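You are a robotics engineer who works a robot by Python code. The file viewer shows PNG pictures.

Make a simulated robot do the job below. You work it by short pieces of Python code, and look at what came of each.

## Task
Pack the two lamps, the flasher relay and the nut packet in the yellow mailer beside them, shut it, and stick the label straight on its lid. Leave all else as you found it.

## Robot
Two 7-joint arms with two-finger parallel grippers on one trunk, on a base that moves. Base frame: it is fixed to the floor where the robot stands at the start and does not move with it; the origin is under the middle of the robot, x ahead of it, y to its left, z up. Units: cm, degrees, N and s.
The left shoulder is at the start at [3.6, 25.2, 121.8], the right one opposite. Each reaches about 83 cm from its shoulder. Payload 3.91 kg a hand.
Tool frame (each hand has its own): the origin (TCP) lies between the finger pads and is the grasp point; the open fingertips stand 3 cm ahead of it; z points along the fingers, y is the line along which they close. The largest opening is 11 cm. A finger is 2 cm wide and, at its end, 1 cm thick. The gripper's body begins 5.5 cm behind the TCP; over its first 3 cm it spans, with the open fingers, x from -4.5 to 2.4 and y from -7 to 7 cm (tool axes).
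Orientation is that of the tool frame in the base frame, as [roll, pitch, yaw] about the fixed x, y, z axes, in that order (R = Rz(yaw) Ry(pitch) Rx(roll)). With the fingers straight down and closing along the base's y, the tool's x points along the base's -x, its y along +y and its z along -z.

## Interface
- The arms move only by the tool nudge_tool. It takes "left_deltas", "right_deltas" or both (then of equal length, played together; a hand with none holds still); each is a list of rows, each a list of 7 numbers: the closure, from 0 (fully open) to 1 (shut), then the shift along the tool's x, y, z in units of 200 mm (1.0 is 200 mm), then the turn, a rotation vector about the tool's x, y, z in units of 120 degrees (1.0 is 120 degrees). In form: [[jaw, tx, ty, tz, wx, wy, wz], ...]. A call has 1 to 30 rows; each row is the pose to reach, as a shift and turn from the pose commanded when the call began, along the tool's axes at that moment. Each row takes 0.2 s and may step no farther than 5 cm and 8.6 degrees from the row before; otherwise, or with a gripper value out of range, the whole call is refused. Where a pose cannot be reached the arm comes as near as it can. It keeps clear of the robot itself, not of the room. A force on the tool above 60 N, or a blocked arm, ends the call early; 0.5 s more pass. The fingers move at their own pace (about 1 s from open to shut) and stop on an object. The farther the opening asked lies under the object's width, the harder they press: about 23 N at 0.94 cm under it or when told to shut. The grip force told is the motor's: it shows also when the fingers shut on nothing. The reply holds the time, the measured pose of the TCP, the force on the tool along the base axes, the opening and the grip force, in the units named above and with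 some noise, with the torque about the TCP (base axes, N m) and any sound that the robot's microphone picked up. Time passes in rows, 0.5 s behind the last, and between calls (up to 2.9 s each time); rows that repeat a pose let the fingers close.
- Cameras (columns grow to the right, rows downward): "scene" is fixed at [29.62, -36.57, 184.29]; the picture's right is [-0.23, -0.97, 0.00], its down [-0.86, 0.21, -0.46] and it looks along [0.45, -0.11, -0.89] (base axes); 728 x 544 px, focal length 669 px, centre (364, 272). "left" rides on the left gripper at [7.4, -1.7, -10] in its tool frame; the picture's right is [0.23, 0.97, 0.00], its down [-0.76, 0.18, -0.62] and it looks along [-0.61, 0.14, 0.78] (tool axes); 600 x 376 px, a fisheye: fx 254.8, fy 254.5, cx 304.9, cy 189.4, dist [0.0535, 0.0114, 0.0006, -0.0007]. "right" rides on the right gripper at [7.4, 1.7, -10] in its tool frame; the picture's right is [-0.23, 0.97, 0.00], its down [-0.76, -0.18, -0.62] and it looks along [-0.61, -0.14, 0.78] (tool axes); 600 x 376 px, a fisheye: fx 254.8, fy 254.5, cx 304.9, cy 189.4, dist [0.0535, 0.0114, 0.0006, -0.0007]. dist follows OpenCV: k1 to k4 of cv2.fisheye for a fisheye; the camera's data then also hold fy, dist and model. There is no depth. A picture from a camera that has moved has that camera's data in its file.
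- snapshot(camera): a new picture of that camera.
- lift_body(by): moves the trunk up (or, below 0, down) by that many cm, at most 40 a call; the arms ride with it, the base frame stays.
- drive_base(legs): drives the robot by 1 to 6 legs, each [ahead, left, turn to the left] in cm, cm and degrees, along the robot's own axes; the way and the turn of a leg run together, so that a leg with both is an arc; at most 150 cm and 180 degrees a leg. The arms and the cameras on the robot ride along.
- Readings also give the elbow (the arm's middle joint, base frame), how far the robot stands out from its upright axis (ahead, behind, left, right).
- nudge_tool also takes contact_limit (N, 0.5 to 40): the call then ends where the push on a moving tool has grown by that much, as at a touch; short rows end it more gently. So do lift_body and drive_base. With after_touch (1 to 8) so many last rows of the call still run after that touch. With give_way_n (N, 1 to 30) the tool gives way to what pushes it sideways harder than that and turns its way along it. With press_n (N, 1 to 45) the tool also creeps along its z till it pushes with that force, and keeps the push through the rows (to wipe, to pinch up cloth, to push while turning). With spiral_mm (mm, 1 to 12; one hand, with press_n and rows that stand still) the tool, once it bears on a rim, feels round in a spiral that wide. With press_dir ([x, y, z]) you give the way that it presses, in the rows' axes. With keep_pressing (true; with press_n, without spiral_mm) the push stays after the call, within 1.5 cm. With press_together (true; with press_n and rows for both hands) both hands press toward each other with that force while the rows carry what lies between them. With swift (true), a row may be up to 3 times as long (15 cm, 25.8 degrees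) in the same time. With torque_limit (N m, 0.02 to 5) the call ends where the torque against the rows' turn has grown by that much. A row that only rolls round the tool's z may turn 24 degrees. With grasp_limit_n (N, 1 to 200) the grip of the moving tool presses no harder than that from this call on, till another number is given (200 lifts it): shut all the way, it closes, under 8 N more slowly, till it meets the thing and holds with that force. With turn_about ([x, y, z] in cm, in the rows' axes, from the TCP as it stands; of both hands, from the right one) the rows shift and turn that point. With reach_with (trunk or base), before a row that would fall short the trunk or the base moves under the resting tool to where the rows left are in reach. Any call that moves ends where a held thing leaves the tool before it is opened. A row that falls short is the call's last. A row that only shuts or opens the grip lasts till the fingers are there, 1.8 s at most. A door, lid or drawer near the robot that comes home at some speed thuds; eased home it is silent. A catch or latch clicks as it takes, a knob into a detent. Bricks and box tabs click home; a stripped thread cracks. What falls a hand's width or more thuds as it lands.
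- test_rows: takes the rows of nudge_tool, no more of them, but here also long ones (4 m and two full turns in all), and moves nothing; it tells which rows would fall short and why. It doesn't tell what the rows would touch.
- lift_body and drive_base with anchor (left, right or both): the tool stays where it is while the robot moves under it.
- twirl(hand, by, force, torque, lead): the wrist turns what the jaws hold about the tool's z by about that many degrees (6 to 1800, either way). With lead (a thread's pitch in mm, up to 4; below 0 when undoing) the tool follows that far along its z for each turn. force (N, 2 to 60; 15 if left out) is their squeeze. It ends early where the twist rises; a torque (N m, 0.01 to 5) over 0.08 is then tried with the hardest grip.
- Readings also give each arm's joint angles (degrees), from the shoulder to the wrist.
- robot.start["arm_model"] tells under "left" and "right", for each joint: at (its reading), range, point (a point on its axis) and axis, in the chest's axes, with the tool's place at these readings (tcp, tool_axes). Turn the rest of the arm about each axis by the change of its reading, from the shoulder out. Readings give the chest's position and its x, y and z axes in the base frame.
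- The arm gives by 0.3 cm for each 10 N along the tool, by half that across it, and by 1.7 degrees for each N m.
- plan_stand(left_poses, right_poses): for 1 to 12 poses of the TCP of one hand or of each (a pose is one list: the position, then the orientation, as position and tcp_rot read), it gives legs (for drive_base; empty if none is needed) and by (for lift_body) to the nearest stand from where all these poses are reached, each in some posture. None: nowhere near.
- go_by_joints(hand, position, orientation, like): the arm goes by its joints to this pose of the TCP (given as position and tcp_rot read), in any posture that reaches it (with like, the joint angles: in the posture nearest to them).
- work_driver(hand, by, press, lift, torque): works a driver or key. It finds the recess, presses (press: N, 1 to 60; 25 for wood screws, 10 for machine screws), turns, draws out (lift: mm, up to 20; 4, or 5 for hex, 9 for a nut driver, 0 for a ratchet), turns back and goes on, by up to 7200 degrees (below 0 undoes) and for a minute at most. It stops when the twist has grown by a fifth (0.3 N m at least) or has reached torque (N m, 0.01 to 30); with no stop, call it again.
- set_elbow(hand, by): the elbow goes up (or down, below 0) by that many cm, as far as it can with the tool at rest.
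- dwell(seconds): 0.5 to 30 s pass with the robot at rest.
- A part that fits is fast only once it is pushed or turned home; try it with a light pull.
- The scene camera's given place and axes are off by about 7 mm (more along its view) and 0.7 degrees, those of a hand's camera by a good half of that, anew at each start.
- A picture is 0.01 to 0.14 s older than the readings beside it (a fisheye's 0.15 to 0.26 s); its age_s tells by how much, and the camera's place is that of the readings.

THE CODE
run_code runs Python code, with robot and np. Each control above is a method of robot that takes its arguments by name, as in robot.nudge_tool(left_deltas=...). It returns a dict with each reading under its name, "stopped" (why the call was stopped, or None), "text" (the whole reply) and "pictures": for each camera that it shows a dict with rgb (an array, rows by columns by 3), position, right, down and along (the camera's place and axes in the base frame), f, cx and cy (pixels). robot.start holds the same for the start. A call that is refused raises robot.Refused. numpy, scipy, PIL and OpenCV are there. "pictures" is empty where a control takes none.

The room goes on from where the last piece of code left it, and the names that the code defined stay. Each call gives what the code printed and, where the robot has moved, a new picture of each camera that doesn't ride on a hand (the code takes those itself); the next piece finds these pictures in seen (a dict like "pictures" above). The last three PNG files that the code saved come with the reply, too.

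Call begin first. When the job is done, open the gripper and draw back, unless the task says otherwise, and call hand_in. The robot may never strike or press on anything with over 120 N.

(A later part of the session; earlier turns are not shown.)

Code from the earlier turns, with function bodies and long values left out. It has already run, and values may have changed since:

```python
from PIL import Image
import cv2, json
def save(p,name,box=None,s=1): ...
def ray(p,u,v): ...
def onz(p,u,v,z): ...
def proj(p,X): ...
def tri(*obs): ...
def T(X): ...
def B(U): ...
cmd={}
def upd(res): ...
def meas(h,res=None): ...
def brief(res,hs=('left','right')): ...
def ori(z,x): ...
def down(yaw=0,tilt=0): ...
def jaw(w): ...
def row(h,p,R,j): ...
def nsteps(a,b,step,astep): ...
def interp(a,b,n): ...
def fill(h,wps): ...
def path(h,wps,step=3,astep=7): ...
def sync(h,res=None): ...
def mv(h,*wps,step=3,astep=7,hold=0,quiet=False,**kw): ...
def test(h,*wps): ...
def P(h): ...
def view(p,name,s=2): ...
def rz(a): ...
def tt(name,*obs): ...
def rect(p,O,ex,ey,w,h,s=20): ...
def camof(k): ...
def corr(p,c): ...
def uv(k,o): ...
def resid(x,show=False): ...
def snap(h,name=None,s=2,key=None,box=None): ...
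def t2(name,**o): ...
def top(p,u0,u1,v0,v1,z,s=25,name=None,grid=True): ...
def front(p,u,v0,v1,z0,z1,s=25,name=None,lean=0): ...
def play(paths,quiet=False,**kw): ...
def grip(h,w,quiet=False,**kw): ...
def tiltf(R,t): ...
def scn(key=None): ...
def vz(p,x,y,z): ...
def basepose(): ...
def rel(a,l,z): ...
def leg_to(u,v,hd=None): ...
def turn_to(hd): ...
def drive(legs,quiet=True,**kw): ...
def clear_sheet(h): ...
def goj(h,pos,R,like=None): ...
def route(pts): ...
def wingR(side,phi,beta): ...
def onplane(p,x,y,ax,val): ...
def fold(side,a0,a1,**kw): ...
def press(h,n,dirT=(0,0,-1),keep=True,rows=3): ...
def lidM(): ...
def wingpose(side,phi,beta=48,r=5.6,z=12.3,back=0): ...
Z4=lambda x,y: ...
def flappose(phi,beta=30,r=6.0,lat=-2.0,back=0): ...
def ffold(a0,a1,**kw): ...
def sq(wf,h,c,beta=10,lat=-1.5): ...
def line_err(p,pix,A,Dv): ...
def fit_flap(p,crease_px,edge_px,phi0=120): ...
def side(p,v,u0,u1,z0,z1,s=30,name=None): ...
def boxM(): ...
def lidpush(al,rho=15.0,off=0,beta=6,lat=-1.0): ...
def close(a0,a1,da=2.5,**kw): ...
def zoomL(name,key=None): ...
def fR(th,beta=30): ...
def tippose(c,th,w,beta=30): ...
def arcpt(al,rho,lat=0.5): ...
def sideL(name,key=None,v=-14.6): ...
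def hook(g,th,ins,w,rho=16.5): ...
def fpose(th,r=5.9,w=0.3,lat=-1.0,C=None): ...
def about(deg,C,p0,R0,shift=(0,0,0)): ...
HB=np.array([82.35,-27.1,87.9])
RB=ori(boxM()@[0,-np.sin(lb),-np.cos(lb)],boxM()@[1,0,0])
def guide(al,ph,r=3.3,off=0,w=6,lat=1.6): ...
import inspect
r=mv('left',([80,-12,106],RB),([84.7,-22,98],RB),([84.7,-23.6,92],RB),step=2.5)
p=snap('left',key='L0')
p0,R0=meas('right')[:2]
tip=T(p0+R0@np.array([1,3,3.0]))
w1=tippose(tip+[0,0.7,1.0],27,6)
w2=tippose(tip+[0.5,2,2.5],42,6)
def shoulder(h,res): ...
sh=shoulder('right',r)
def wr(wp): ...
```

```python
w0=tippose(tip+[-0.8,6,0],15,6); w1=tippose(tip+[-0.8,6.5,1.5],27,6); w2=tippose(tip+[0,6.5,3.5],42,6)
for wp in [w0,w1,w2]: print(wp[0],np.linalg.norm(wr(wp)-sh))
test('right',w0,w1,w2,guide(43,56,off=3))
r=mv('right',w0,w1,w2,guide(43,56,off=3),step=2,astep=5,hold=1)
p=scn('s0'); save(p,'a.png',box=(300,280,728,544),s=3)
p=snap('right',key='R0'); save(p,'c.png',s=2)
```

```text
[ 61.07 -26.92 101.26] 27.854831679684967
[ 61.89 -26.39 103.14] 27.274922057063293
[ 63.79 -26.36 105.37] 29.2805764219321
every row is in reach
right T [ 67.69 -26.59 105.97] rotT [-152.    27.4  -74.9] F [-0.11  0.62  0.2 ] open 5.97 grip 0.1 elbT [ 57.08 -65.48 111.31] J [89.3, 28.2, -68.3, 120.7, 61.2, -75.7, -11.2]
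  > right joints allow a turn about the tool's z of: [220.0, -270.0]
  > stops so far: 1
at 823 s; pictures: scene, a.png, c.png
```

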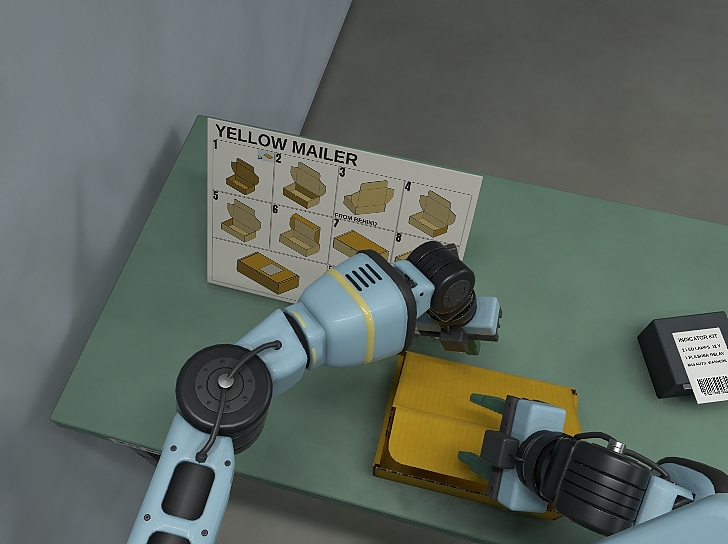

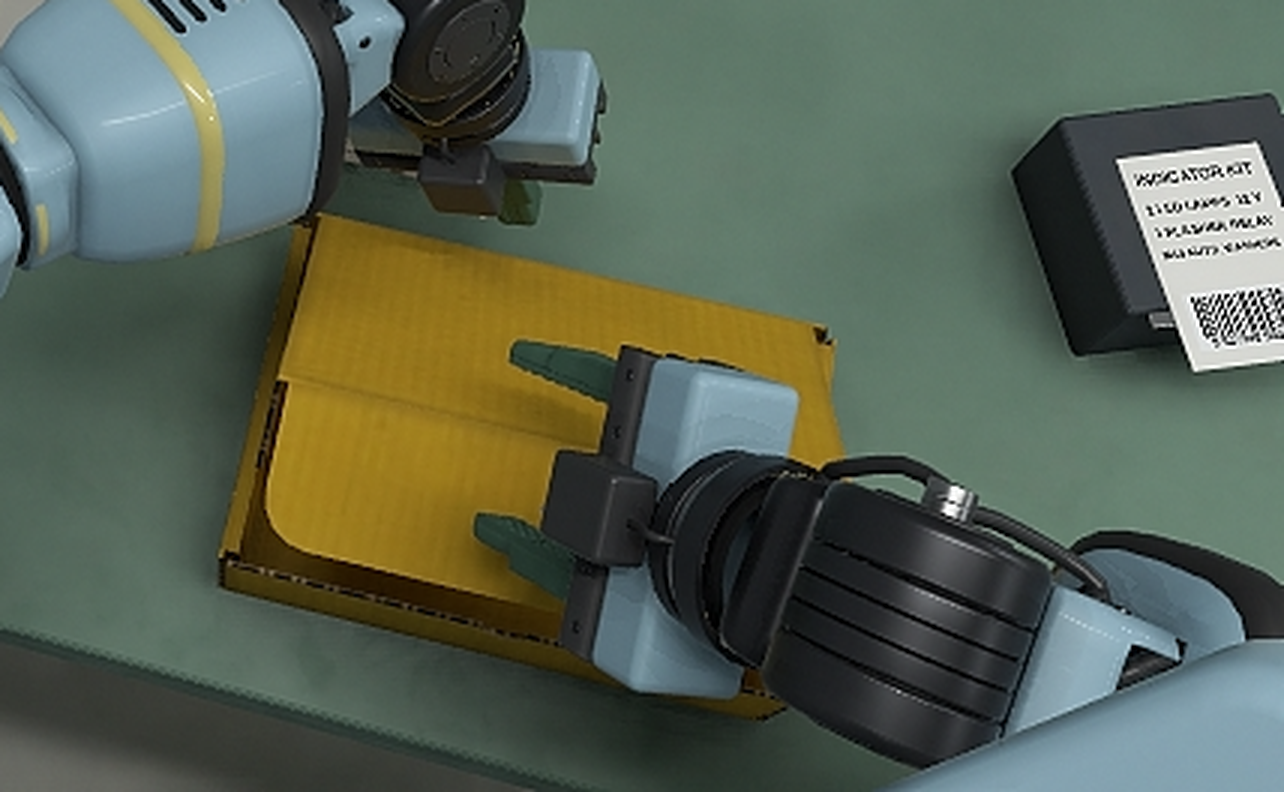

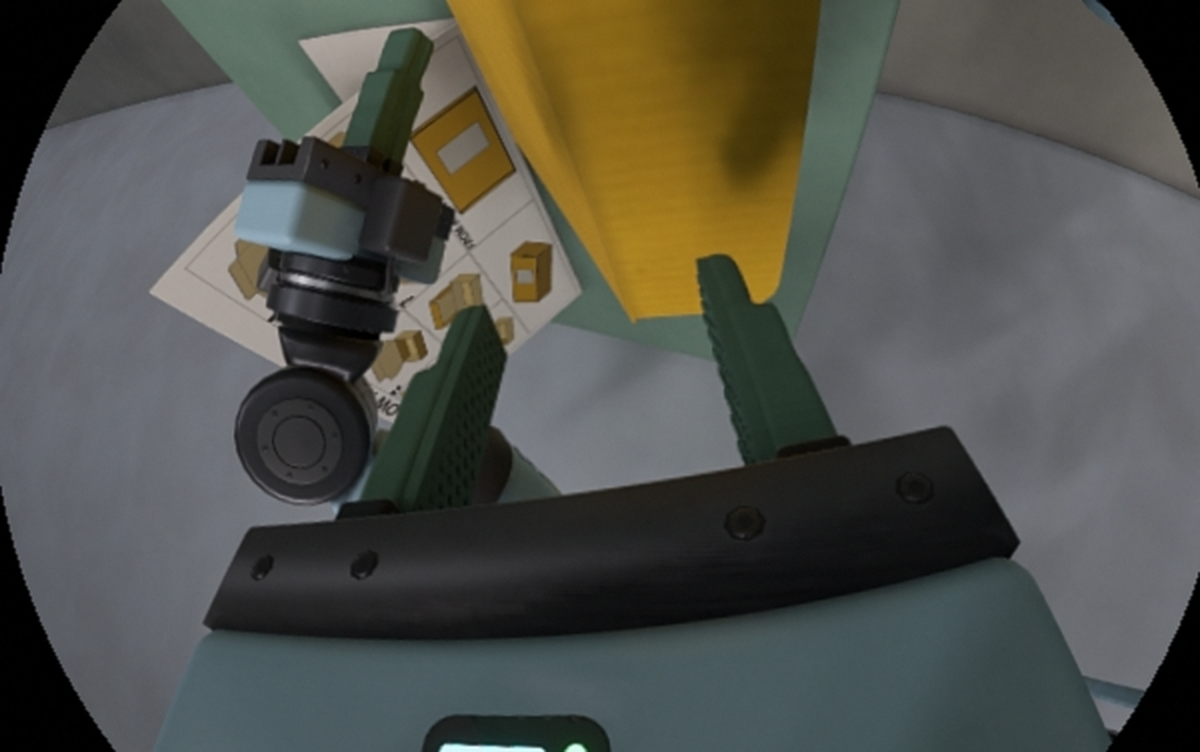

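```python
r=mv('left',([84.7,-23.6,88.6],RB),step=2,quiet=True)
r=mv('left',([83.55,-23.6,88.6],RB),step=0.4,hold=2,contact_limit=2.5)
def gd(seq,n=4,**kw):
    wps=[]
    for a,b in zip(seq[:-1],seq[1:]):
        for t in np.linspace(0,1,n+1)[1:]:
            x=np.array(a)*(1-t)+np.array(b)*t; wps.append(guide(*x))
    return mv('right',*wps,hold=3,**kw)
r=mv('right',guide(43,56),step=1,quiet=True)
r=gd([(43,56),(32,66)],n=6)
print(T(r['left_contact_force']))
p=scn('s0'); save(p,'a.png',box=(300,280,728,544),s=3)
p=snap('right',key='R0'); save(p,'c.png',s=2)
```

```text
left T [ 83.69 -23.77  88.84] rotT [160.1  -0.1   1.8] F [1.88 0.11 0.6 ] open 0.01 grip 19.0 elbT [ 60.18   1.51 114.72] J [99.9, 10.5, -101.1, 54.6, 105.6, -60.7, -139.2]
  > left joints allow a turn about the tool's z of: [30.0, -330.0]
  > stops so far: 1
right T [ 65.96 -26.62  99.4 ] rotT [-142.4   24.3  -70.5] F [-0.21 -0.45  1.1 ] open 5.97 grip 0.4 elbT [ 54.7  -66.44 106.78] J [80.5, 30.4, -75.4, 126.3, 40.2, -71.0, -9.4]
  > right joints allow a turn about the tool's z of: [210.0, -250.0]
  > stops so far: 1
[2.   0.29 0.3 ]
at 829 s; pictures: scene, a.png, c.png
```

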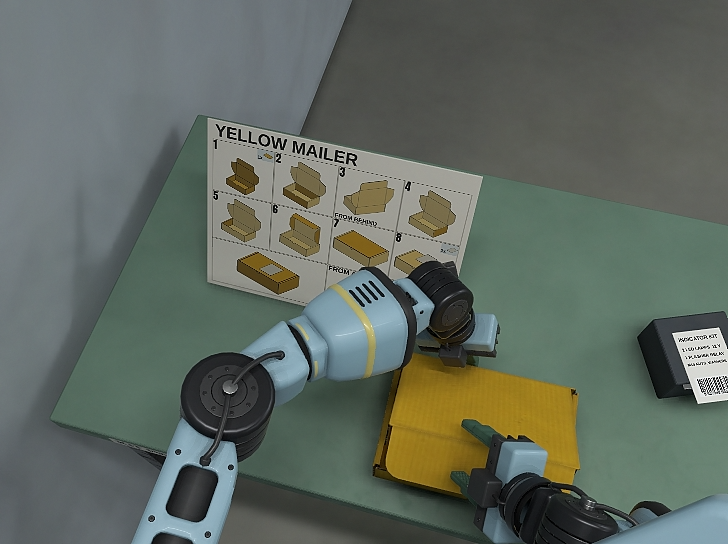

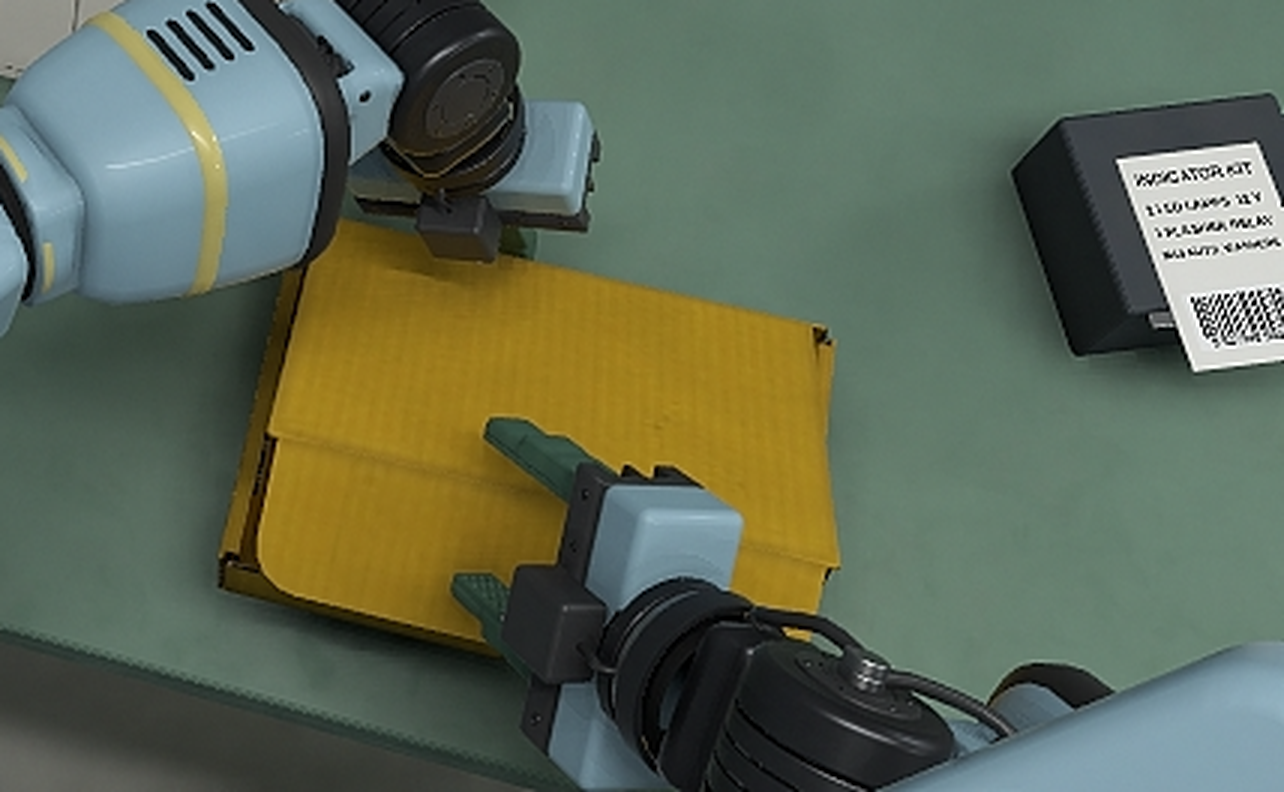

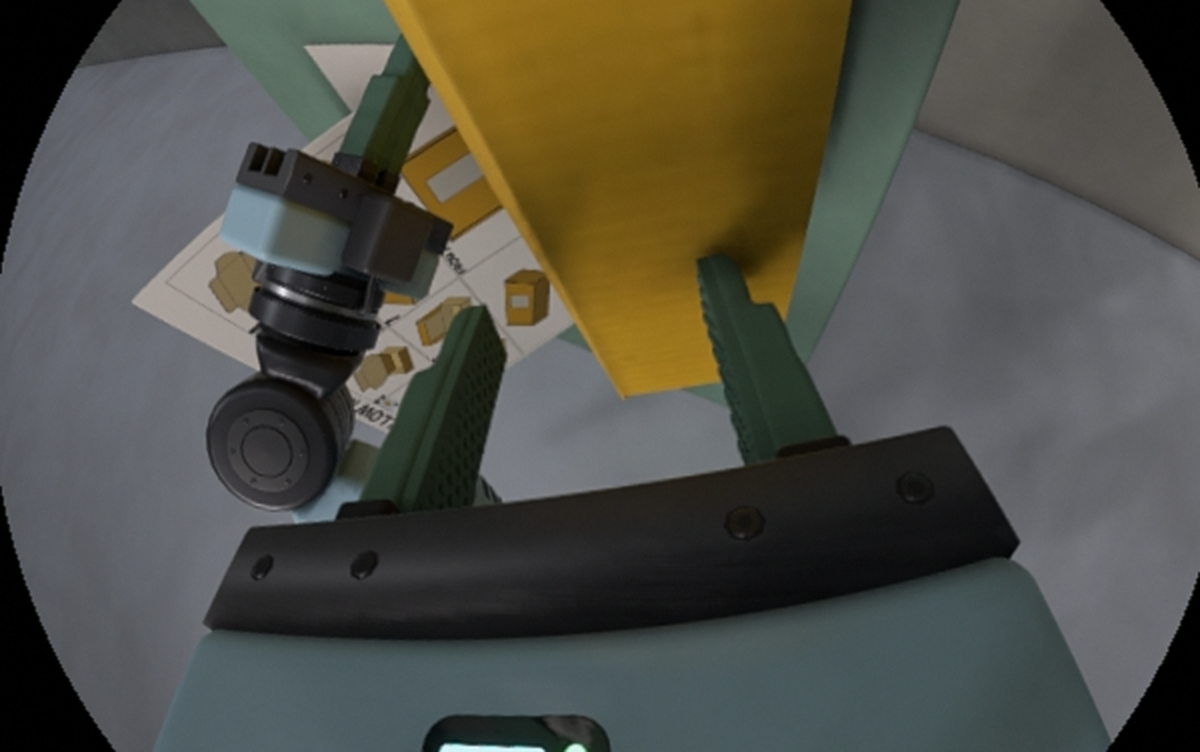

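```python
def boxpts(al,ph):
    a=np.radians(al);t=np.radians(al-ph);M=boxM()
    c=16.85*np.array([-np.cos(a),0,np.sin(a)]); e=c+6.7*np.array([-np.cos(t),0,np.sin(t)])
    L=lambda x,l: HB+M@(x+[0,l,0])
    return [(L(c,12.5),L(c,-12.5)),(L(e,10),L(e,-10)),(L(np.zeros(3),12.5),L(c,12.5)),(L(np.array([-18,0,0.]),13),L(np.array([-18,0,0.]),-13))]
def overlay(p,al,ph,name,s=2,box=None):
    im=np.array(Image.fromarray(p['rgb']).resize((p['rgb'].shape[1]*s,p['rgb'].shape[0]*s),Image.LANCZOS))
    for (a,b),col in zip(boxpts(al,ph),[(255,0,0),(0,0,255),(255,0,0),(255,255,255)]):
        for t in np.linspace(0,1,25):
            x,y=np.array(proj(p,B(a*(1-t)+b*t)))[:2]
            cv2.circle(im,(int(x*s),int(y*s)),1,col,-1)
    im=Image.fromarray(im)
    if box: im=im.crop([x*s for x in box])
    im.save(name)
r=gd([(32,66),(30,85)],n=6)
print(T(r['left_contact_force']))
p=scn('s0'); overlay(p,30,85,'a.png',s=4,box=(350,330,620,544))
p=snap('right',key='R0'); overlay(p,30,85,'c.png')
```

```text
right T [ 64.87 -26.49  97.85] rotT [-121.    16.7  -62.9] F [-2.23 -0.3   2.1 ] open 5.98 grip 0.5 elbT [ 51.88 -67.23 103.48] J [72.7, 31.7, -83.0, 131.7, 6.1, -68.9, -6.7]
  > right joints allow a turn about the tool's z of: [170.0, -240.0]
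  > stops so far: 1
[1.79 0.06 1.3 ]
at 831 s; pictures: scene, a.png, c.png
```

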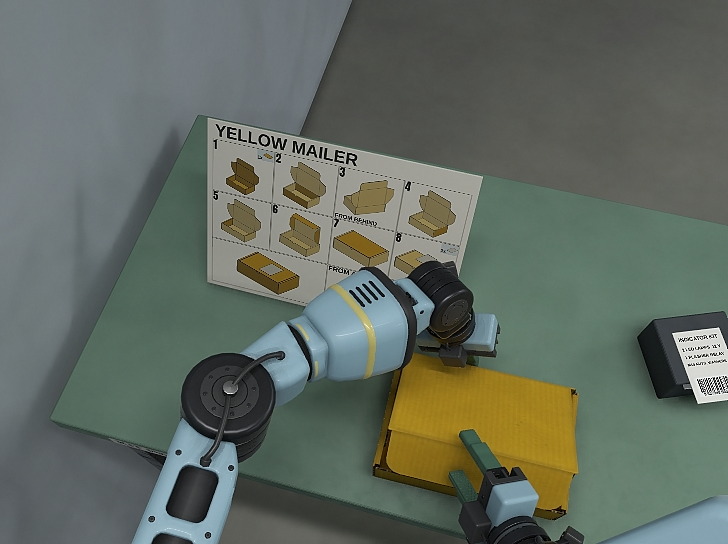

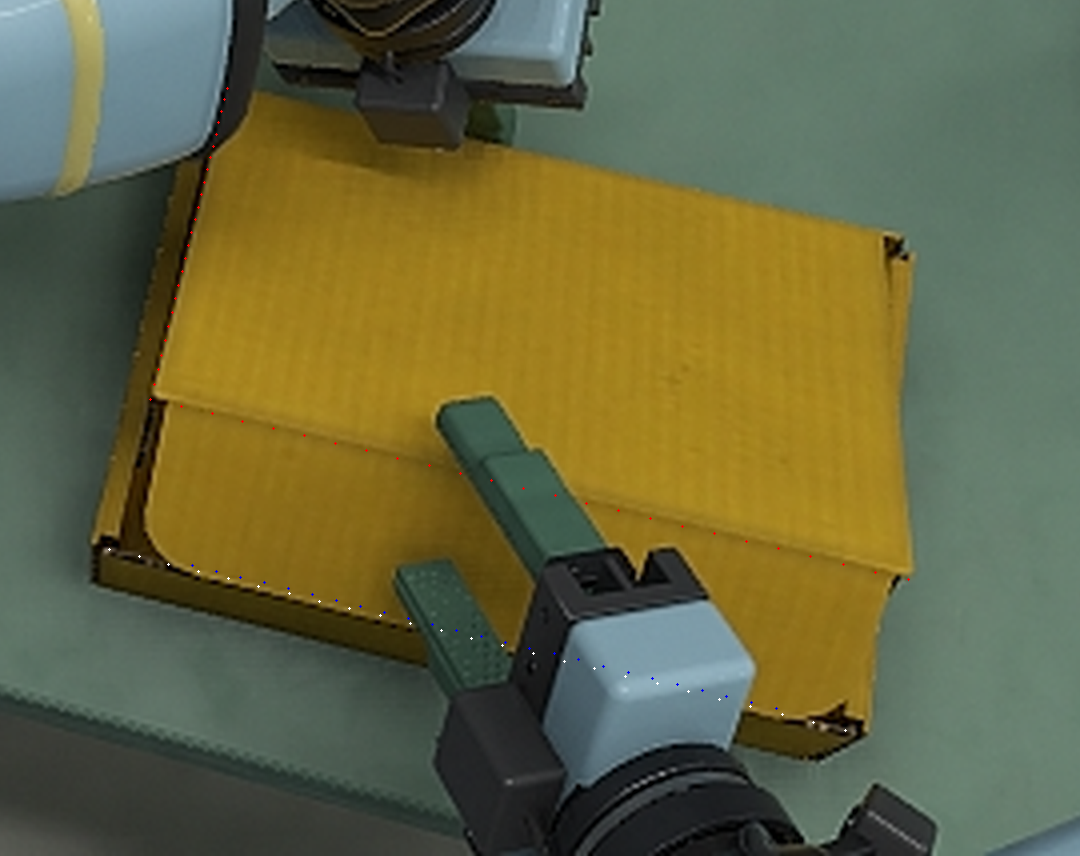

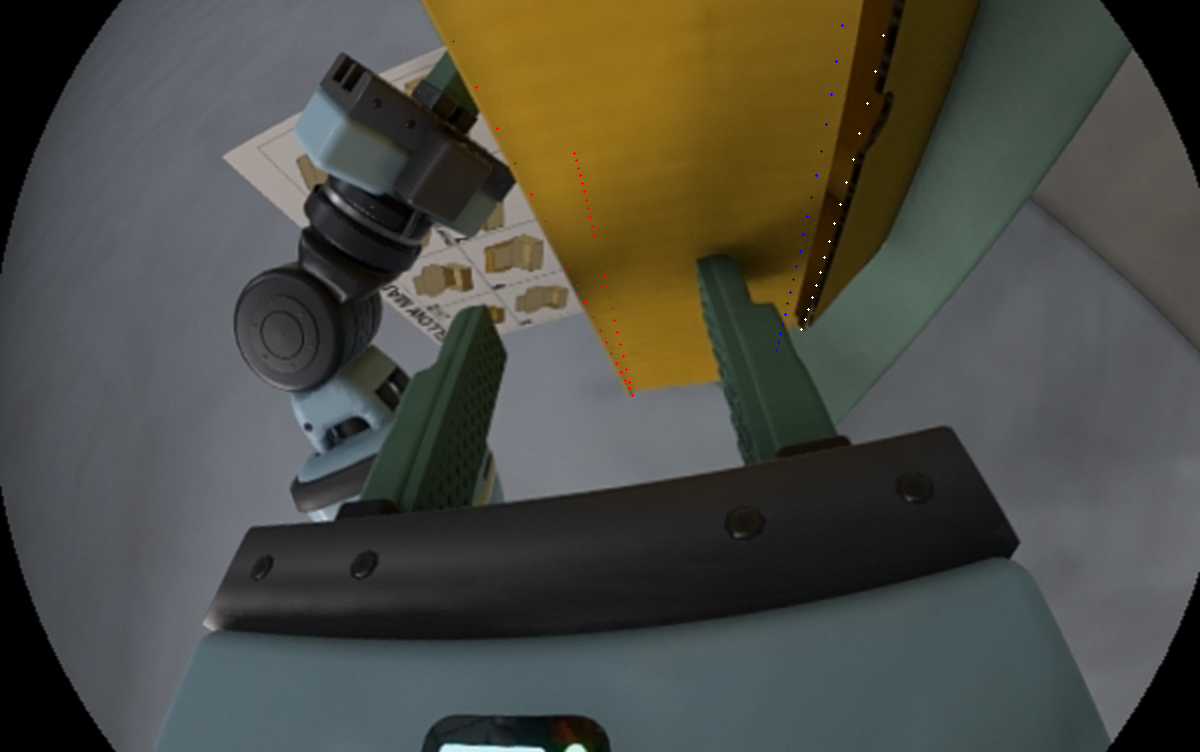

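```python
r=gd([(30,85),(27,101)],n=6)
print(T(r['left_contact_force']))
p=scn('s0'); overlay(p,27,101,'a.png',s=4,box=(350,330,620,544))
p=snap('right',key='R0'); overlay(p,27,101,'c.png')
```

```text
right T [ 63.93 -26.61  96.02] rotT [-103.6    7.9  -59. ] F [-3.    0.07  1.7 ] open 5.97 grip 0.1 elbT [ 48.55 -67.31  99.41] J [63.4, 32.4, -88.6, 129.2, -26.0, -63.7, -5.3]
  > right joints allow a turn about the tool's z of: [190.0, -230.0]
  > stops so far: 1
[2.95 0.02 1.  ]
at 832 s; pictures: scene, a.png, c.png
```

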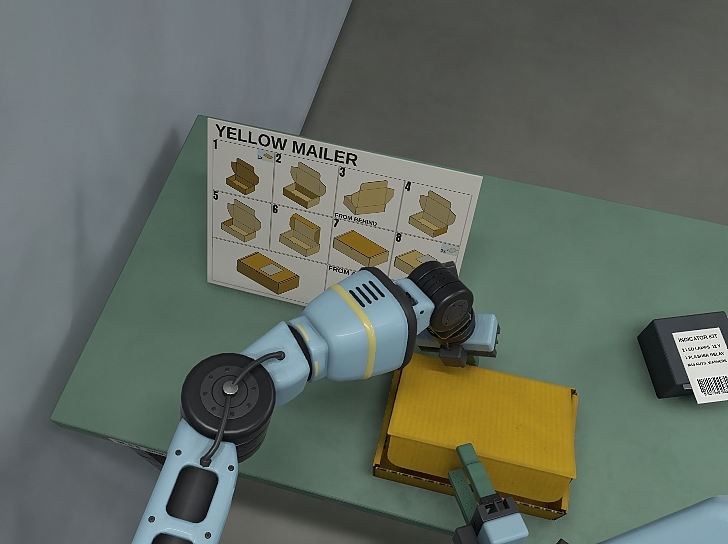

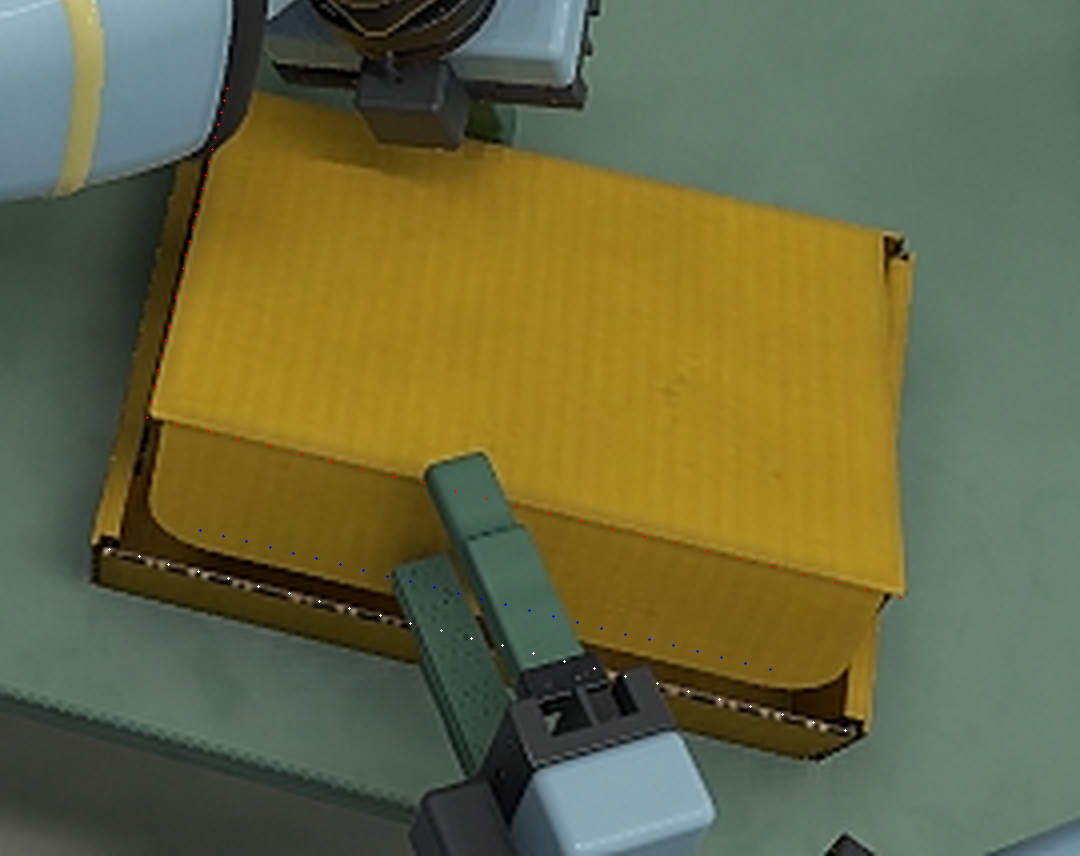

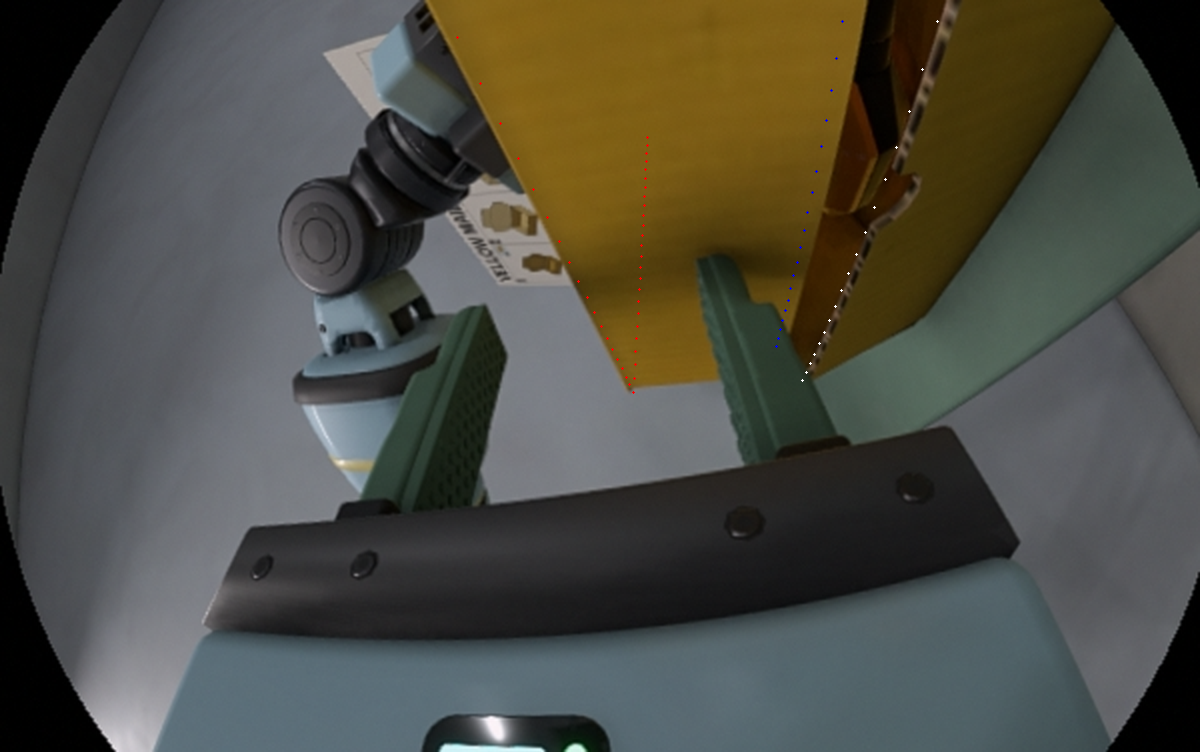

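```python
r=gd([(27,101),(16.5,101)],n=7,contact_limit=6)
print(T(r['left_contact_force']))
p=scn('s0'); overlay(p,16.5,101,'a.png',s=4,box=(350,330,620,544))
p=snap('right',key='R0'); overlay(p,16.5,101,'c.png')
```

```text
right T [ 63.37 -26.65  93.08] rotT [-102.8    7.7  -58.9] F [-3.56 -0.57  1.3 ] open 5.97 grip 0.0 elbT [ 47.29 -67.61  98.23] J [60.6, 32.6, -90.8, 126.0, -33.0, -61.2, -1.7]
  > right joints allow a turn about the tool's z of: [210.0, -220.0]
  > stops so far: 1
[ 3.33 -0.46 -1.1 ]
at 835 s; pictures: scene, a.png, c.png
```

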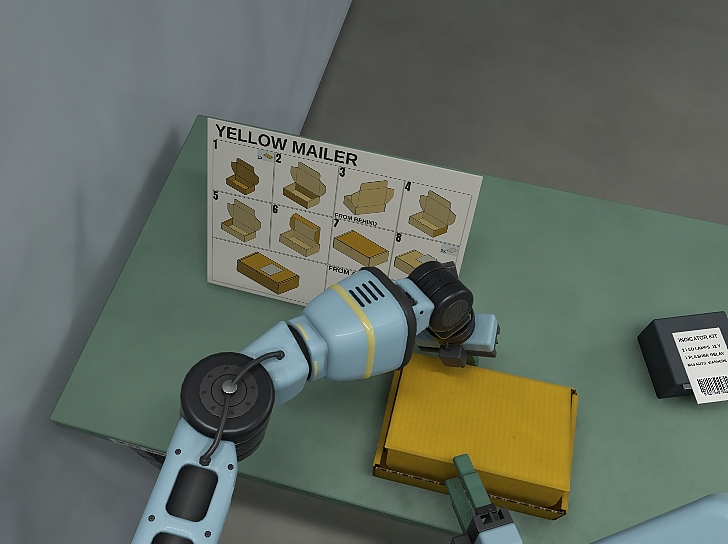

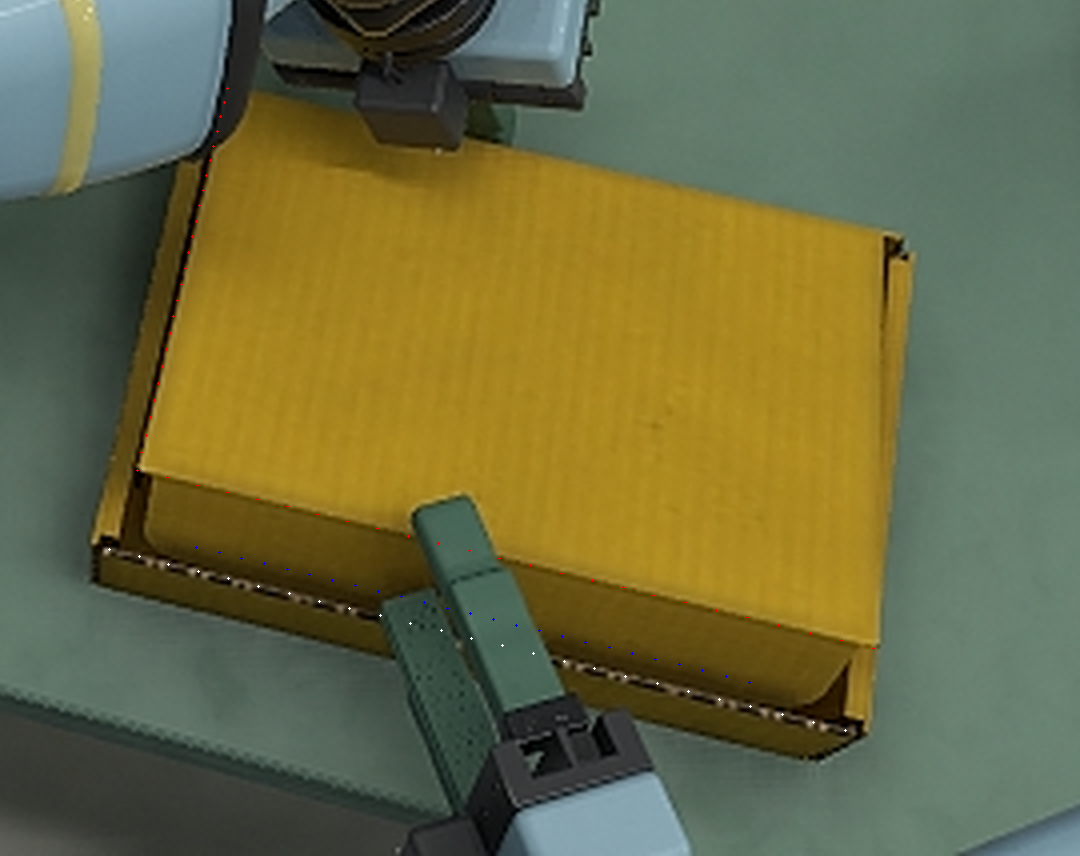

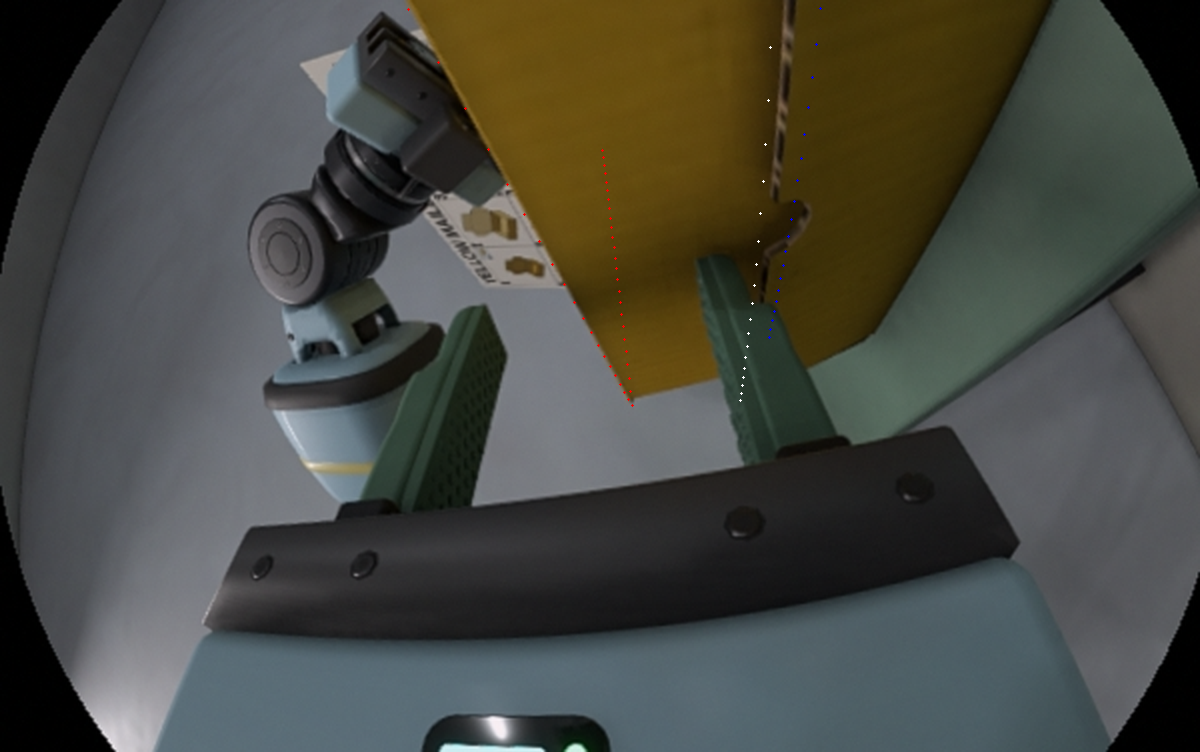

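```python
r=mv('right',guide(16.5,101,off=0.6),guide(17.5,101,off=1.5),guide(19,101,off=3),step=0.4,hold=3)
print(T(r['left_contact_force']))
p=scn('s0'); overlay(p,16.5,90,'a.png',s=4,box=(350,330,620,544))
p=snap('right',key='R0'); overlay(p,16.5,90,'c.png')
print(lidpush(17,rho=14.5,off=3), T(lidpush(17,rho=14.5,off=3)[1][:,0]))
```

```text
right T [ 60.6  -26.75  94.12] rotT [-102.7    7.6  -59. ] F [-0.1  0.4  0. ] open 5.98 grip 0.0 elbT [ 46.61 -67.39  97.53] J [58.6, 32.6, -91.5, 130.9, -34.3, -65.6, -4.5]
  > right joints allow a turn about the tool's z of: [200.0, -220.0]
  > stops so far: 1
[0.98 0.08 0.5 ]
(array([ 70.34, -28.44,  98.15]), array([[-0.45, -0.89,  0.05],
       [-0.89,  0.45,  0.09],
       [-0.1 ,  0.  , -0.99]])) [ 0.03 -0.99 -0.1 ]
at 837 s; pictures: scene, a.png, c.png
```

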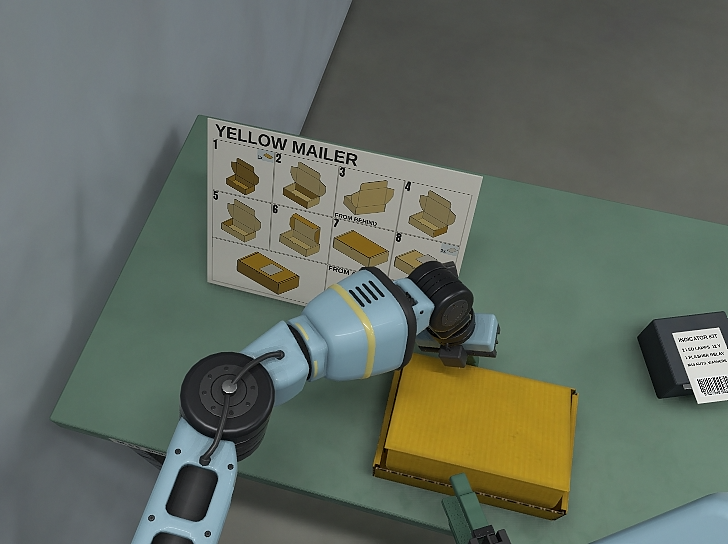

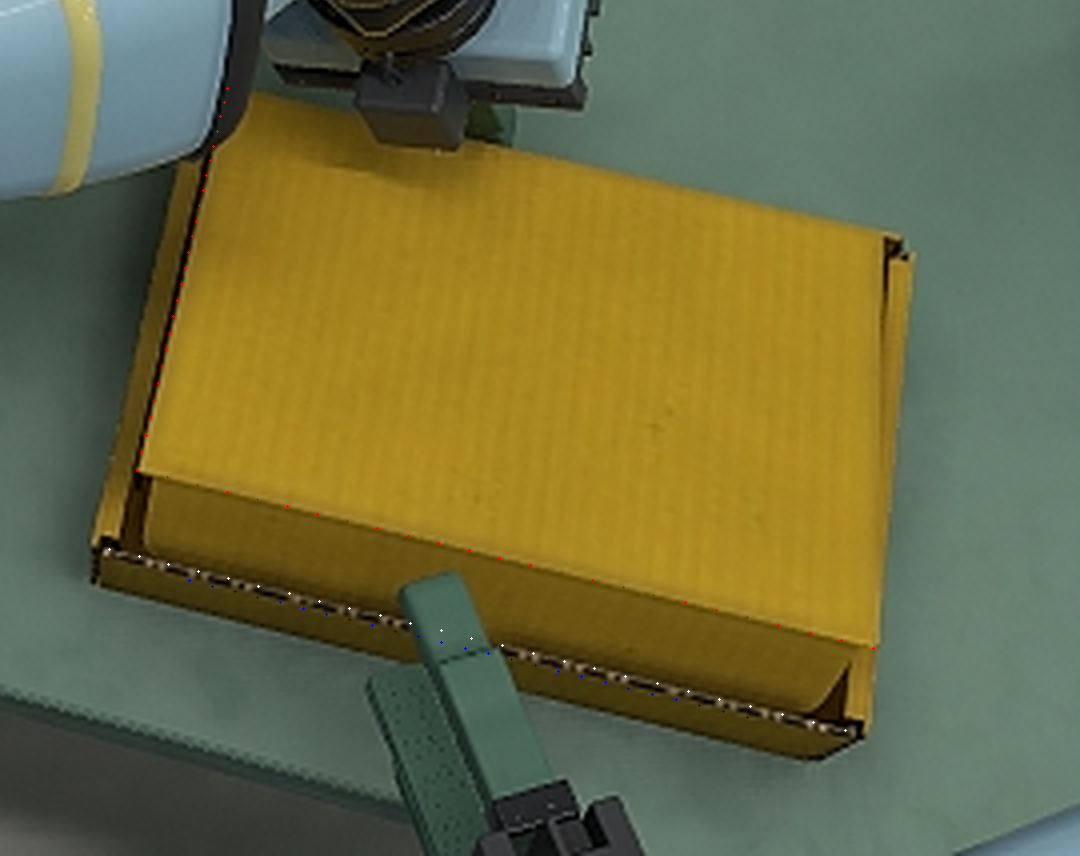

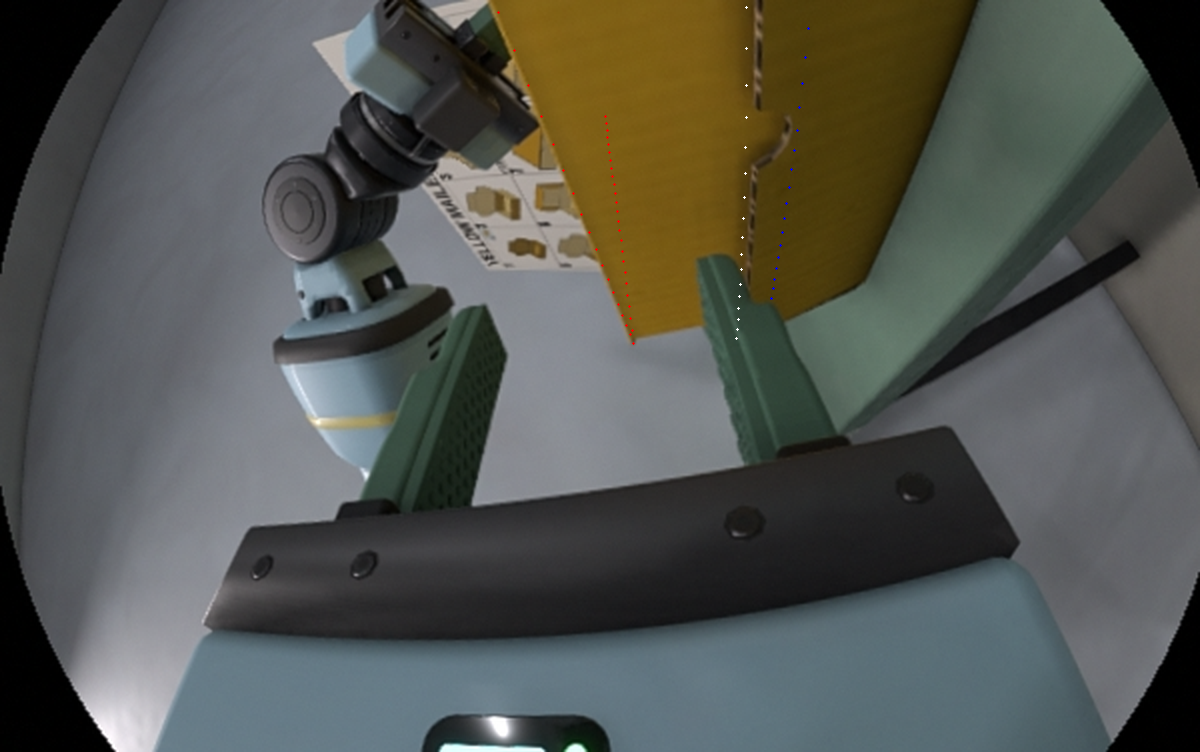

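```python
r=mv('left',([84.7,-23.6,88.8],RB),([84.7,-22,98],RB),([80,-12,106],RB),step=2.5,quiet=True); print(r['bad'])
r=mv('left',([70,0,103],down(-90,42),11),([70,0,101],down(-90,42),11))
w=[([61.5,-26.7,101],fR(35),6),([66,-27.5,103],fR(65,20),0),(*lidpush(17,rho=14.5,off=4),0)]
test('right',*w)
r=mv('right',*w,hold=3)
sideL('b.png',key='L0')
```

```text
False
left T [ 69.9    0.04 100.98] rotT [-179.6   41.8   90.2] F [ 0.17  0.32 -0.8 ] open 11.03 grip 0.1 elbT [ 43.88  27.49 121.04] J [113.7, 66.4, -105.5, 101.8, 129.4, -58.8, -69.9]
  > left joints allow a turn about the tool's z of: [100.0, -260.0]
  > stops so far: 1
every row is in reach
right T [ 70.62 -28.31  99.06] rotT [179.8   5.8 -88.4] F [-0.06  0.31  0.  ] open 0.03 grip 0.1 elbT [ 58.78 -57.63 110.27] J [88.2, 14.2, -67.8, 93.1, 72.2, -101.6, -19.1]
  > right joints allow a turn about the tool's z of: [190.0, -150.0]
  > stops so far: 1
at 846 s; pictures: scene, b.png
```

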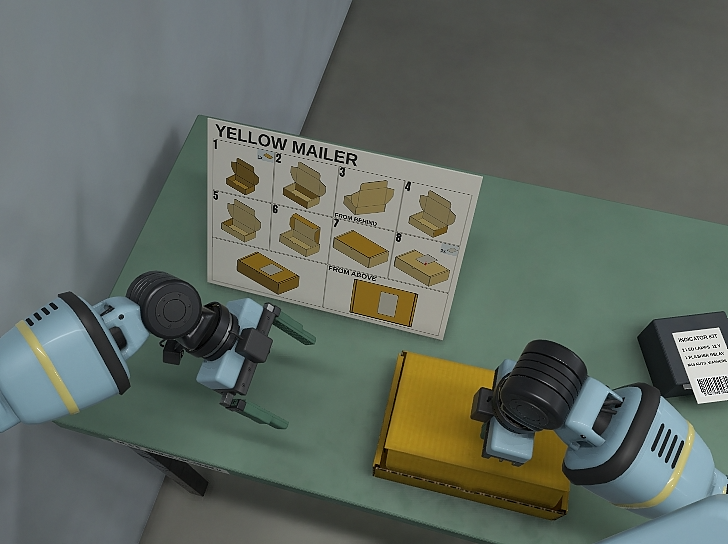

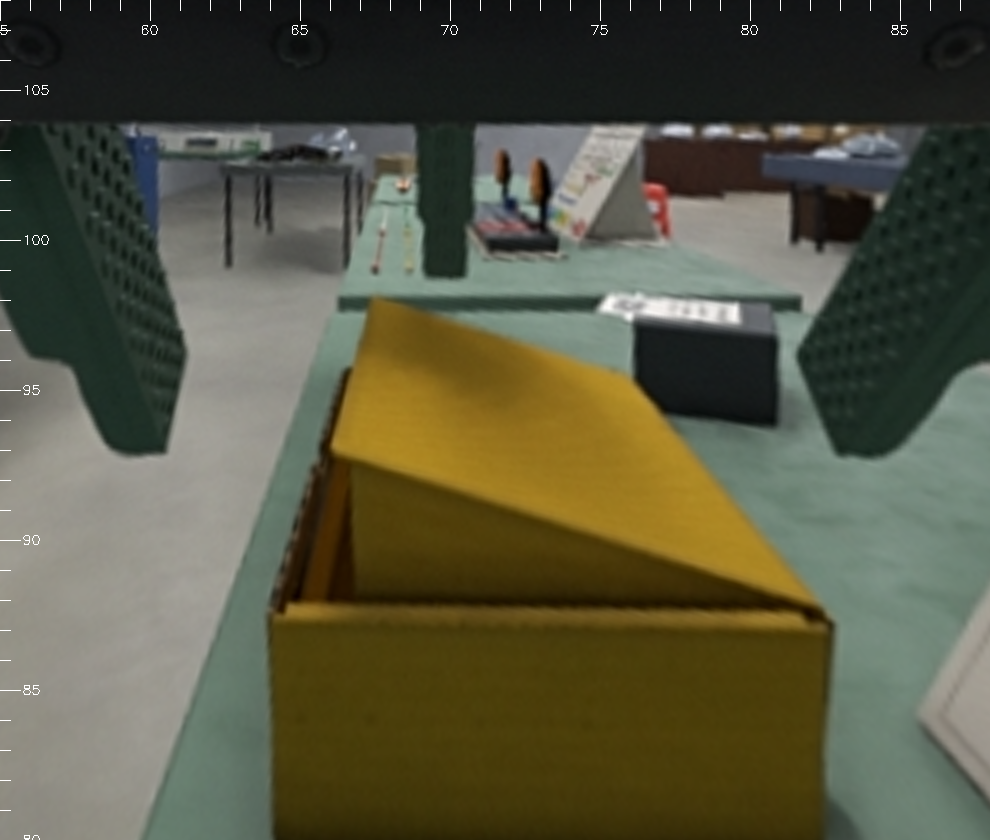

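```python
r=mv('right',lidpush(17,rho=14.5,off=0.3),step=1,quiet=True)
r=close(17,6,rho=14.5,contact_limit=8)
sideL('a.png',key='L0')
r=close(6,0,da=1.5,rho=14.5,contact_limit=8)
sideL('b.png',key='L0')
print(r['text'])
```

```text
6 F [1.54 0.73 0.9 ] pos [ 68.89 -28.49  92.57] leftF [-0.27  0.08  0.  ] []
0 F [ 0.61 -0.69  0.5 ] pos [ 68.71 -28.29  91.21] leftF [-0.59 -1.01 -0.4 ] []
t: 850.8
left_position: [61.4, -33.43, 100.99]
left_tcp_rot: [-179.6, 41.8, 61.5]
left_contact_force: [-1.0, -0.6, -0.4]
left_mean force: [0.03, 0.31, 0.28]
left_wrist_torque: [0.0, -0.02, -0.02]
left_opening: 11.03
left_grip_force: 0.2
left_joint angles: [113.8, 66.4, -105.4, 101.8, 129.4, -58.9, -69.8]
left_elbow: [51.69, 3.13, 121.04]
right_position: [46.78, -57.73, 91.21]
right_tcp_rot: [179.8, 6.0, -117.1]
right_contact_force: [0.2, -0.9, 0.5]
right_mean force: [-0.12, -0.98, 0.69]
right_wrist_torque: [-0.03, 0.01, -0.01]
right_opening: 0.03
right_grip_force: 0.0
right_joint angles: [80.5, 15.9, -72.2, 94.8, 65.4, -95.0, -19.1]
right_elbow: [22.17, -78.85, 105.78]
right joints allow a turn about the tool's z of: [200.0, -150.0]
trunk travel left (down, up): [-46.1, 5.3]
robot x, y, heading: [7.88, -34.83, -28.5]
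stands out: [53.5, 28.0, 61.7, 38.3]
chest position: [9.67, -35.96, 121.1]
chest axes: [[0.831, -0.453, -0.3227], [0.4786, 0.878, 0.0], [0.2833, -0.1545, 0.9465]]
stops so far: 1
at 851 s; pictures: scene, a.png, b.png
```

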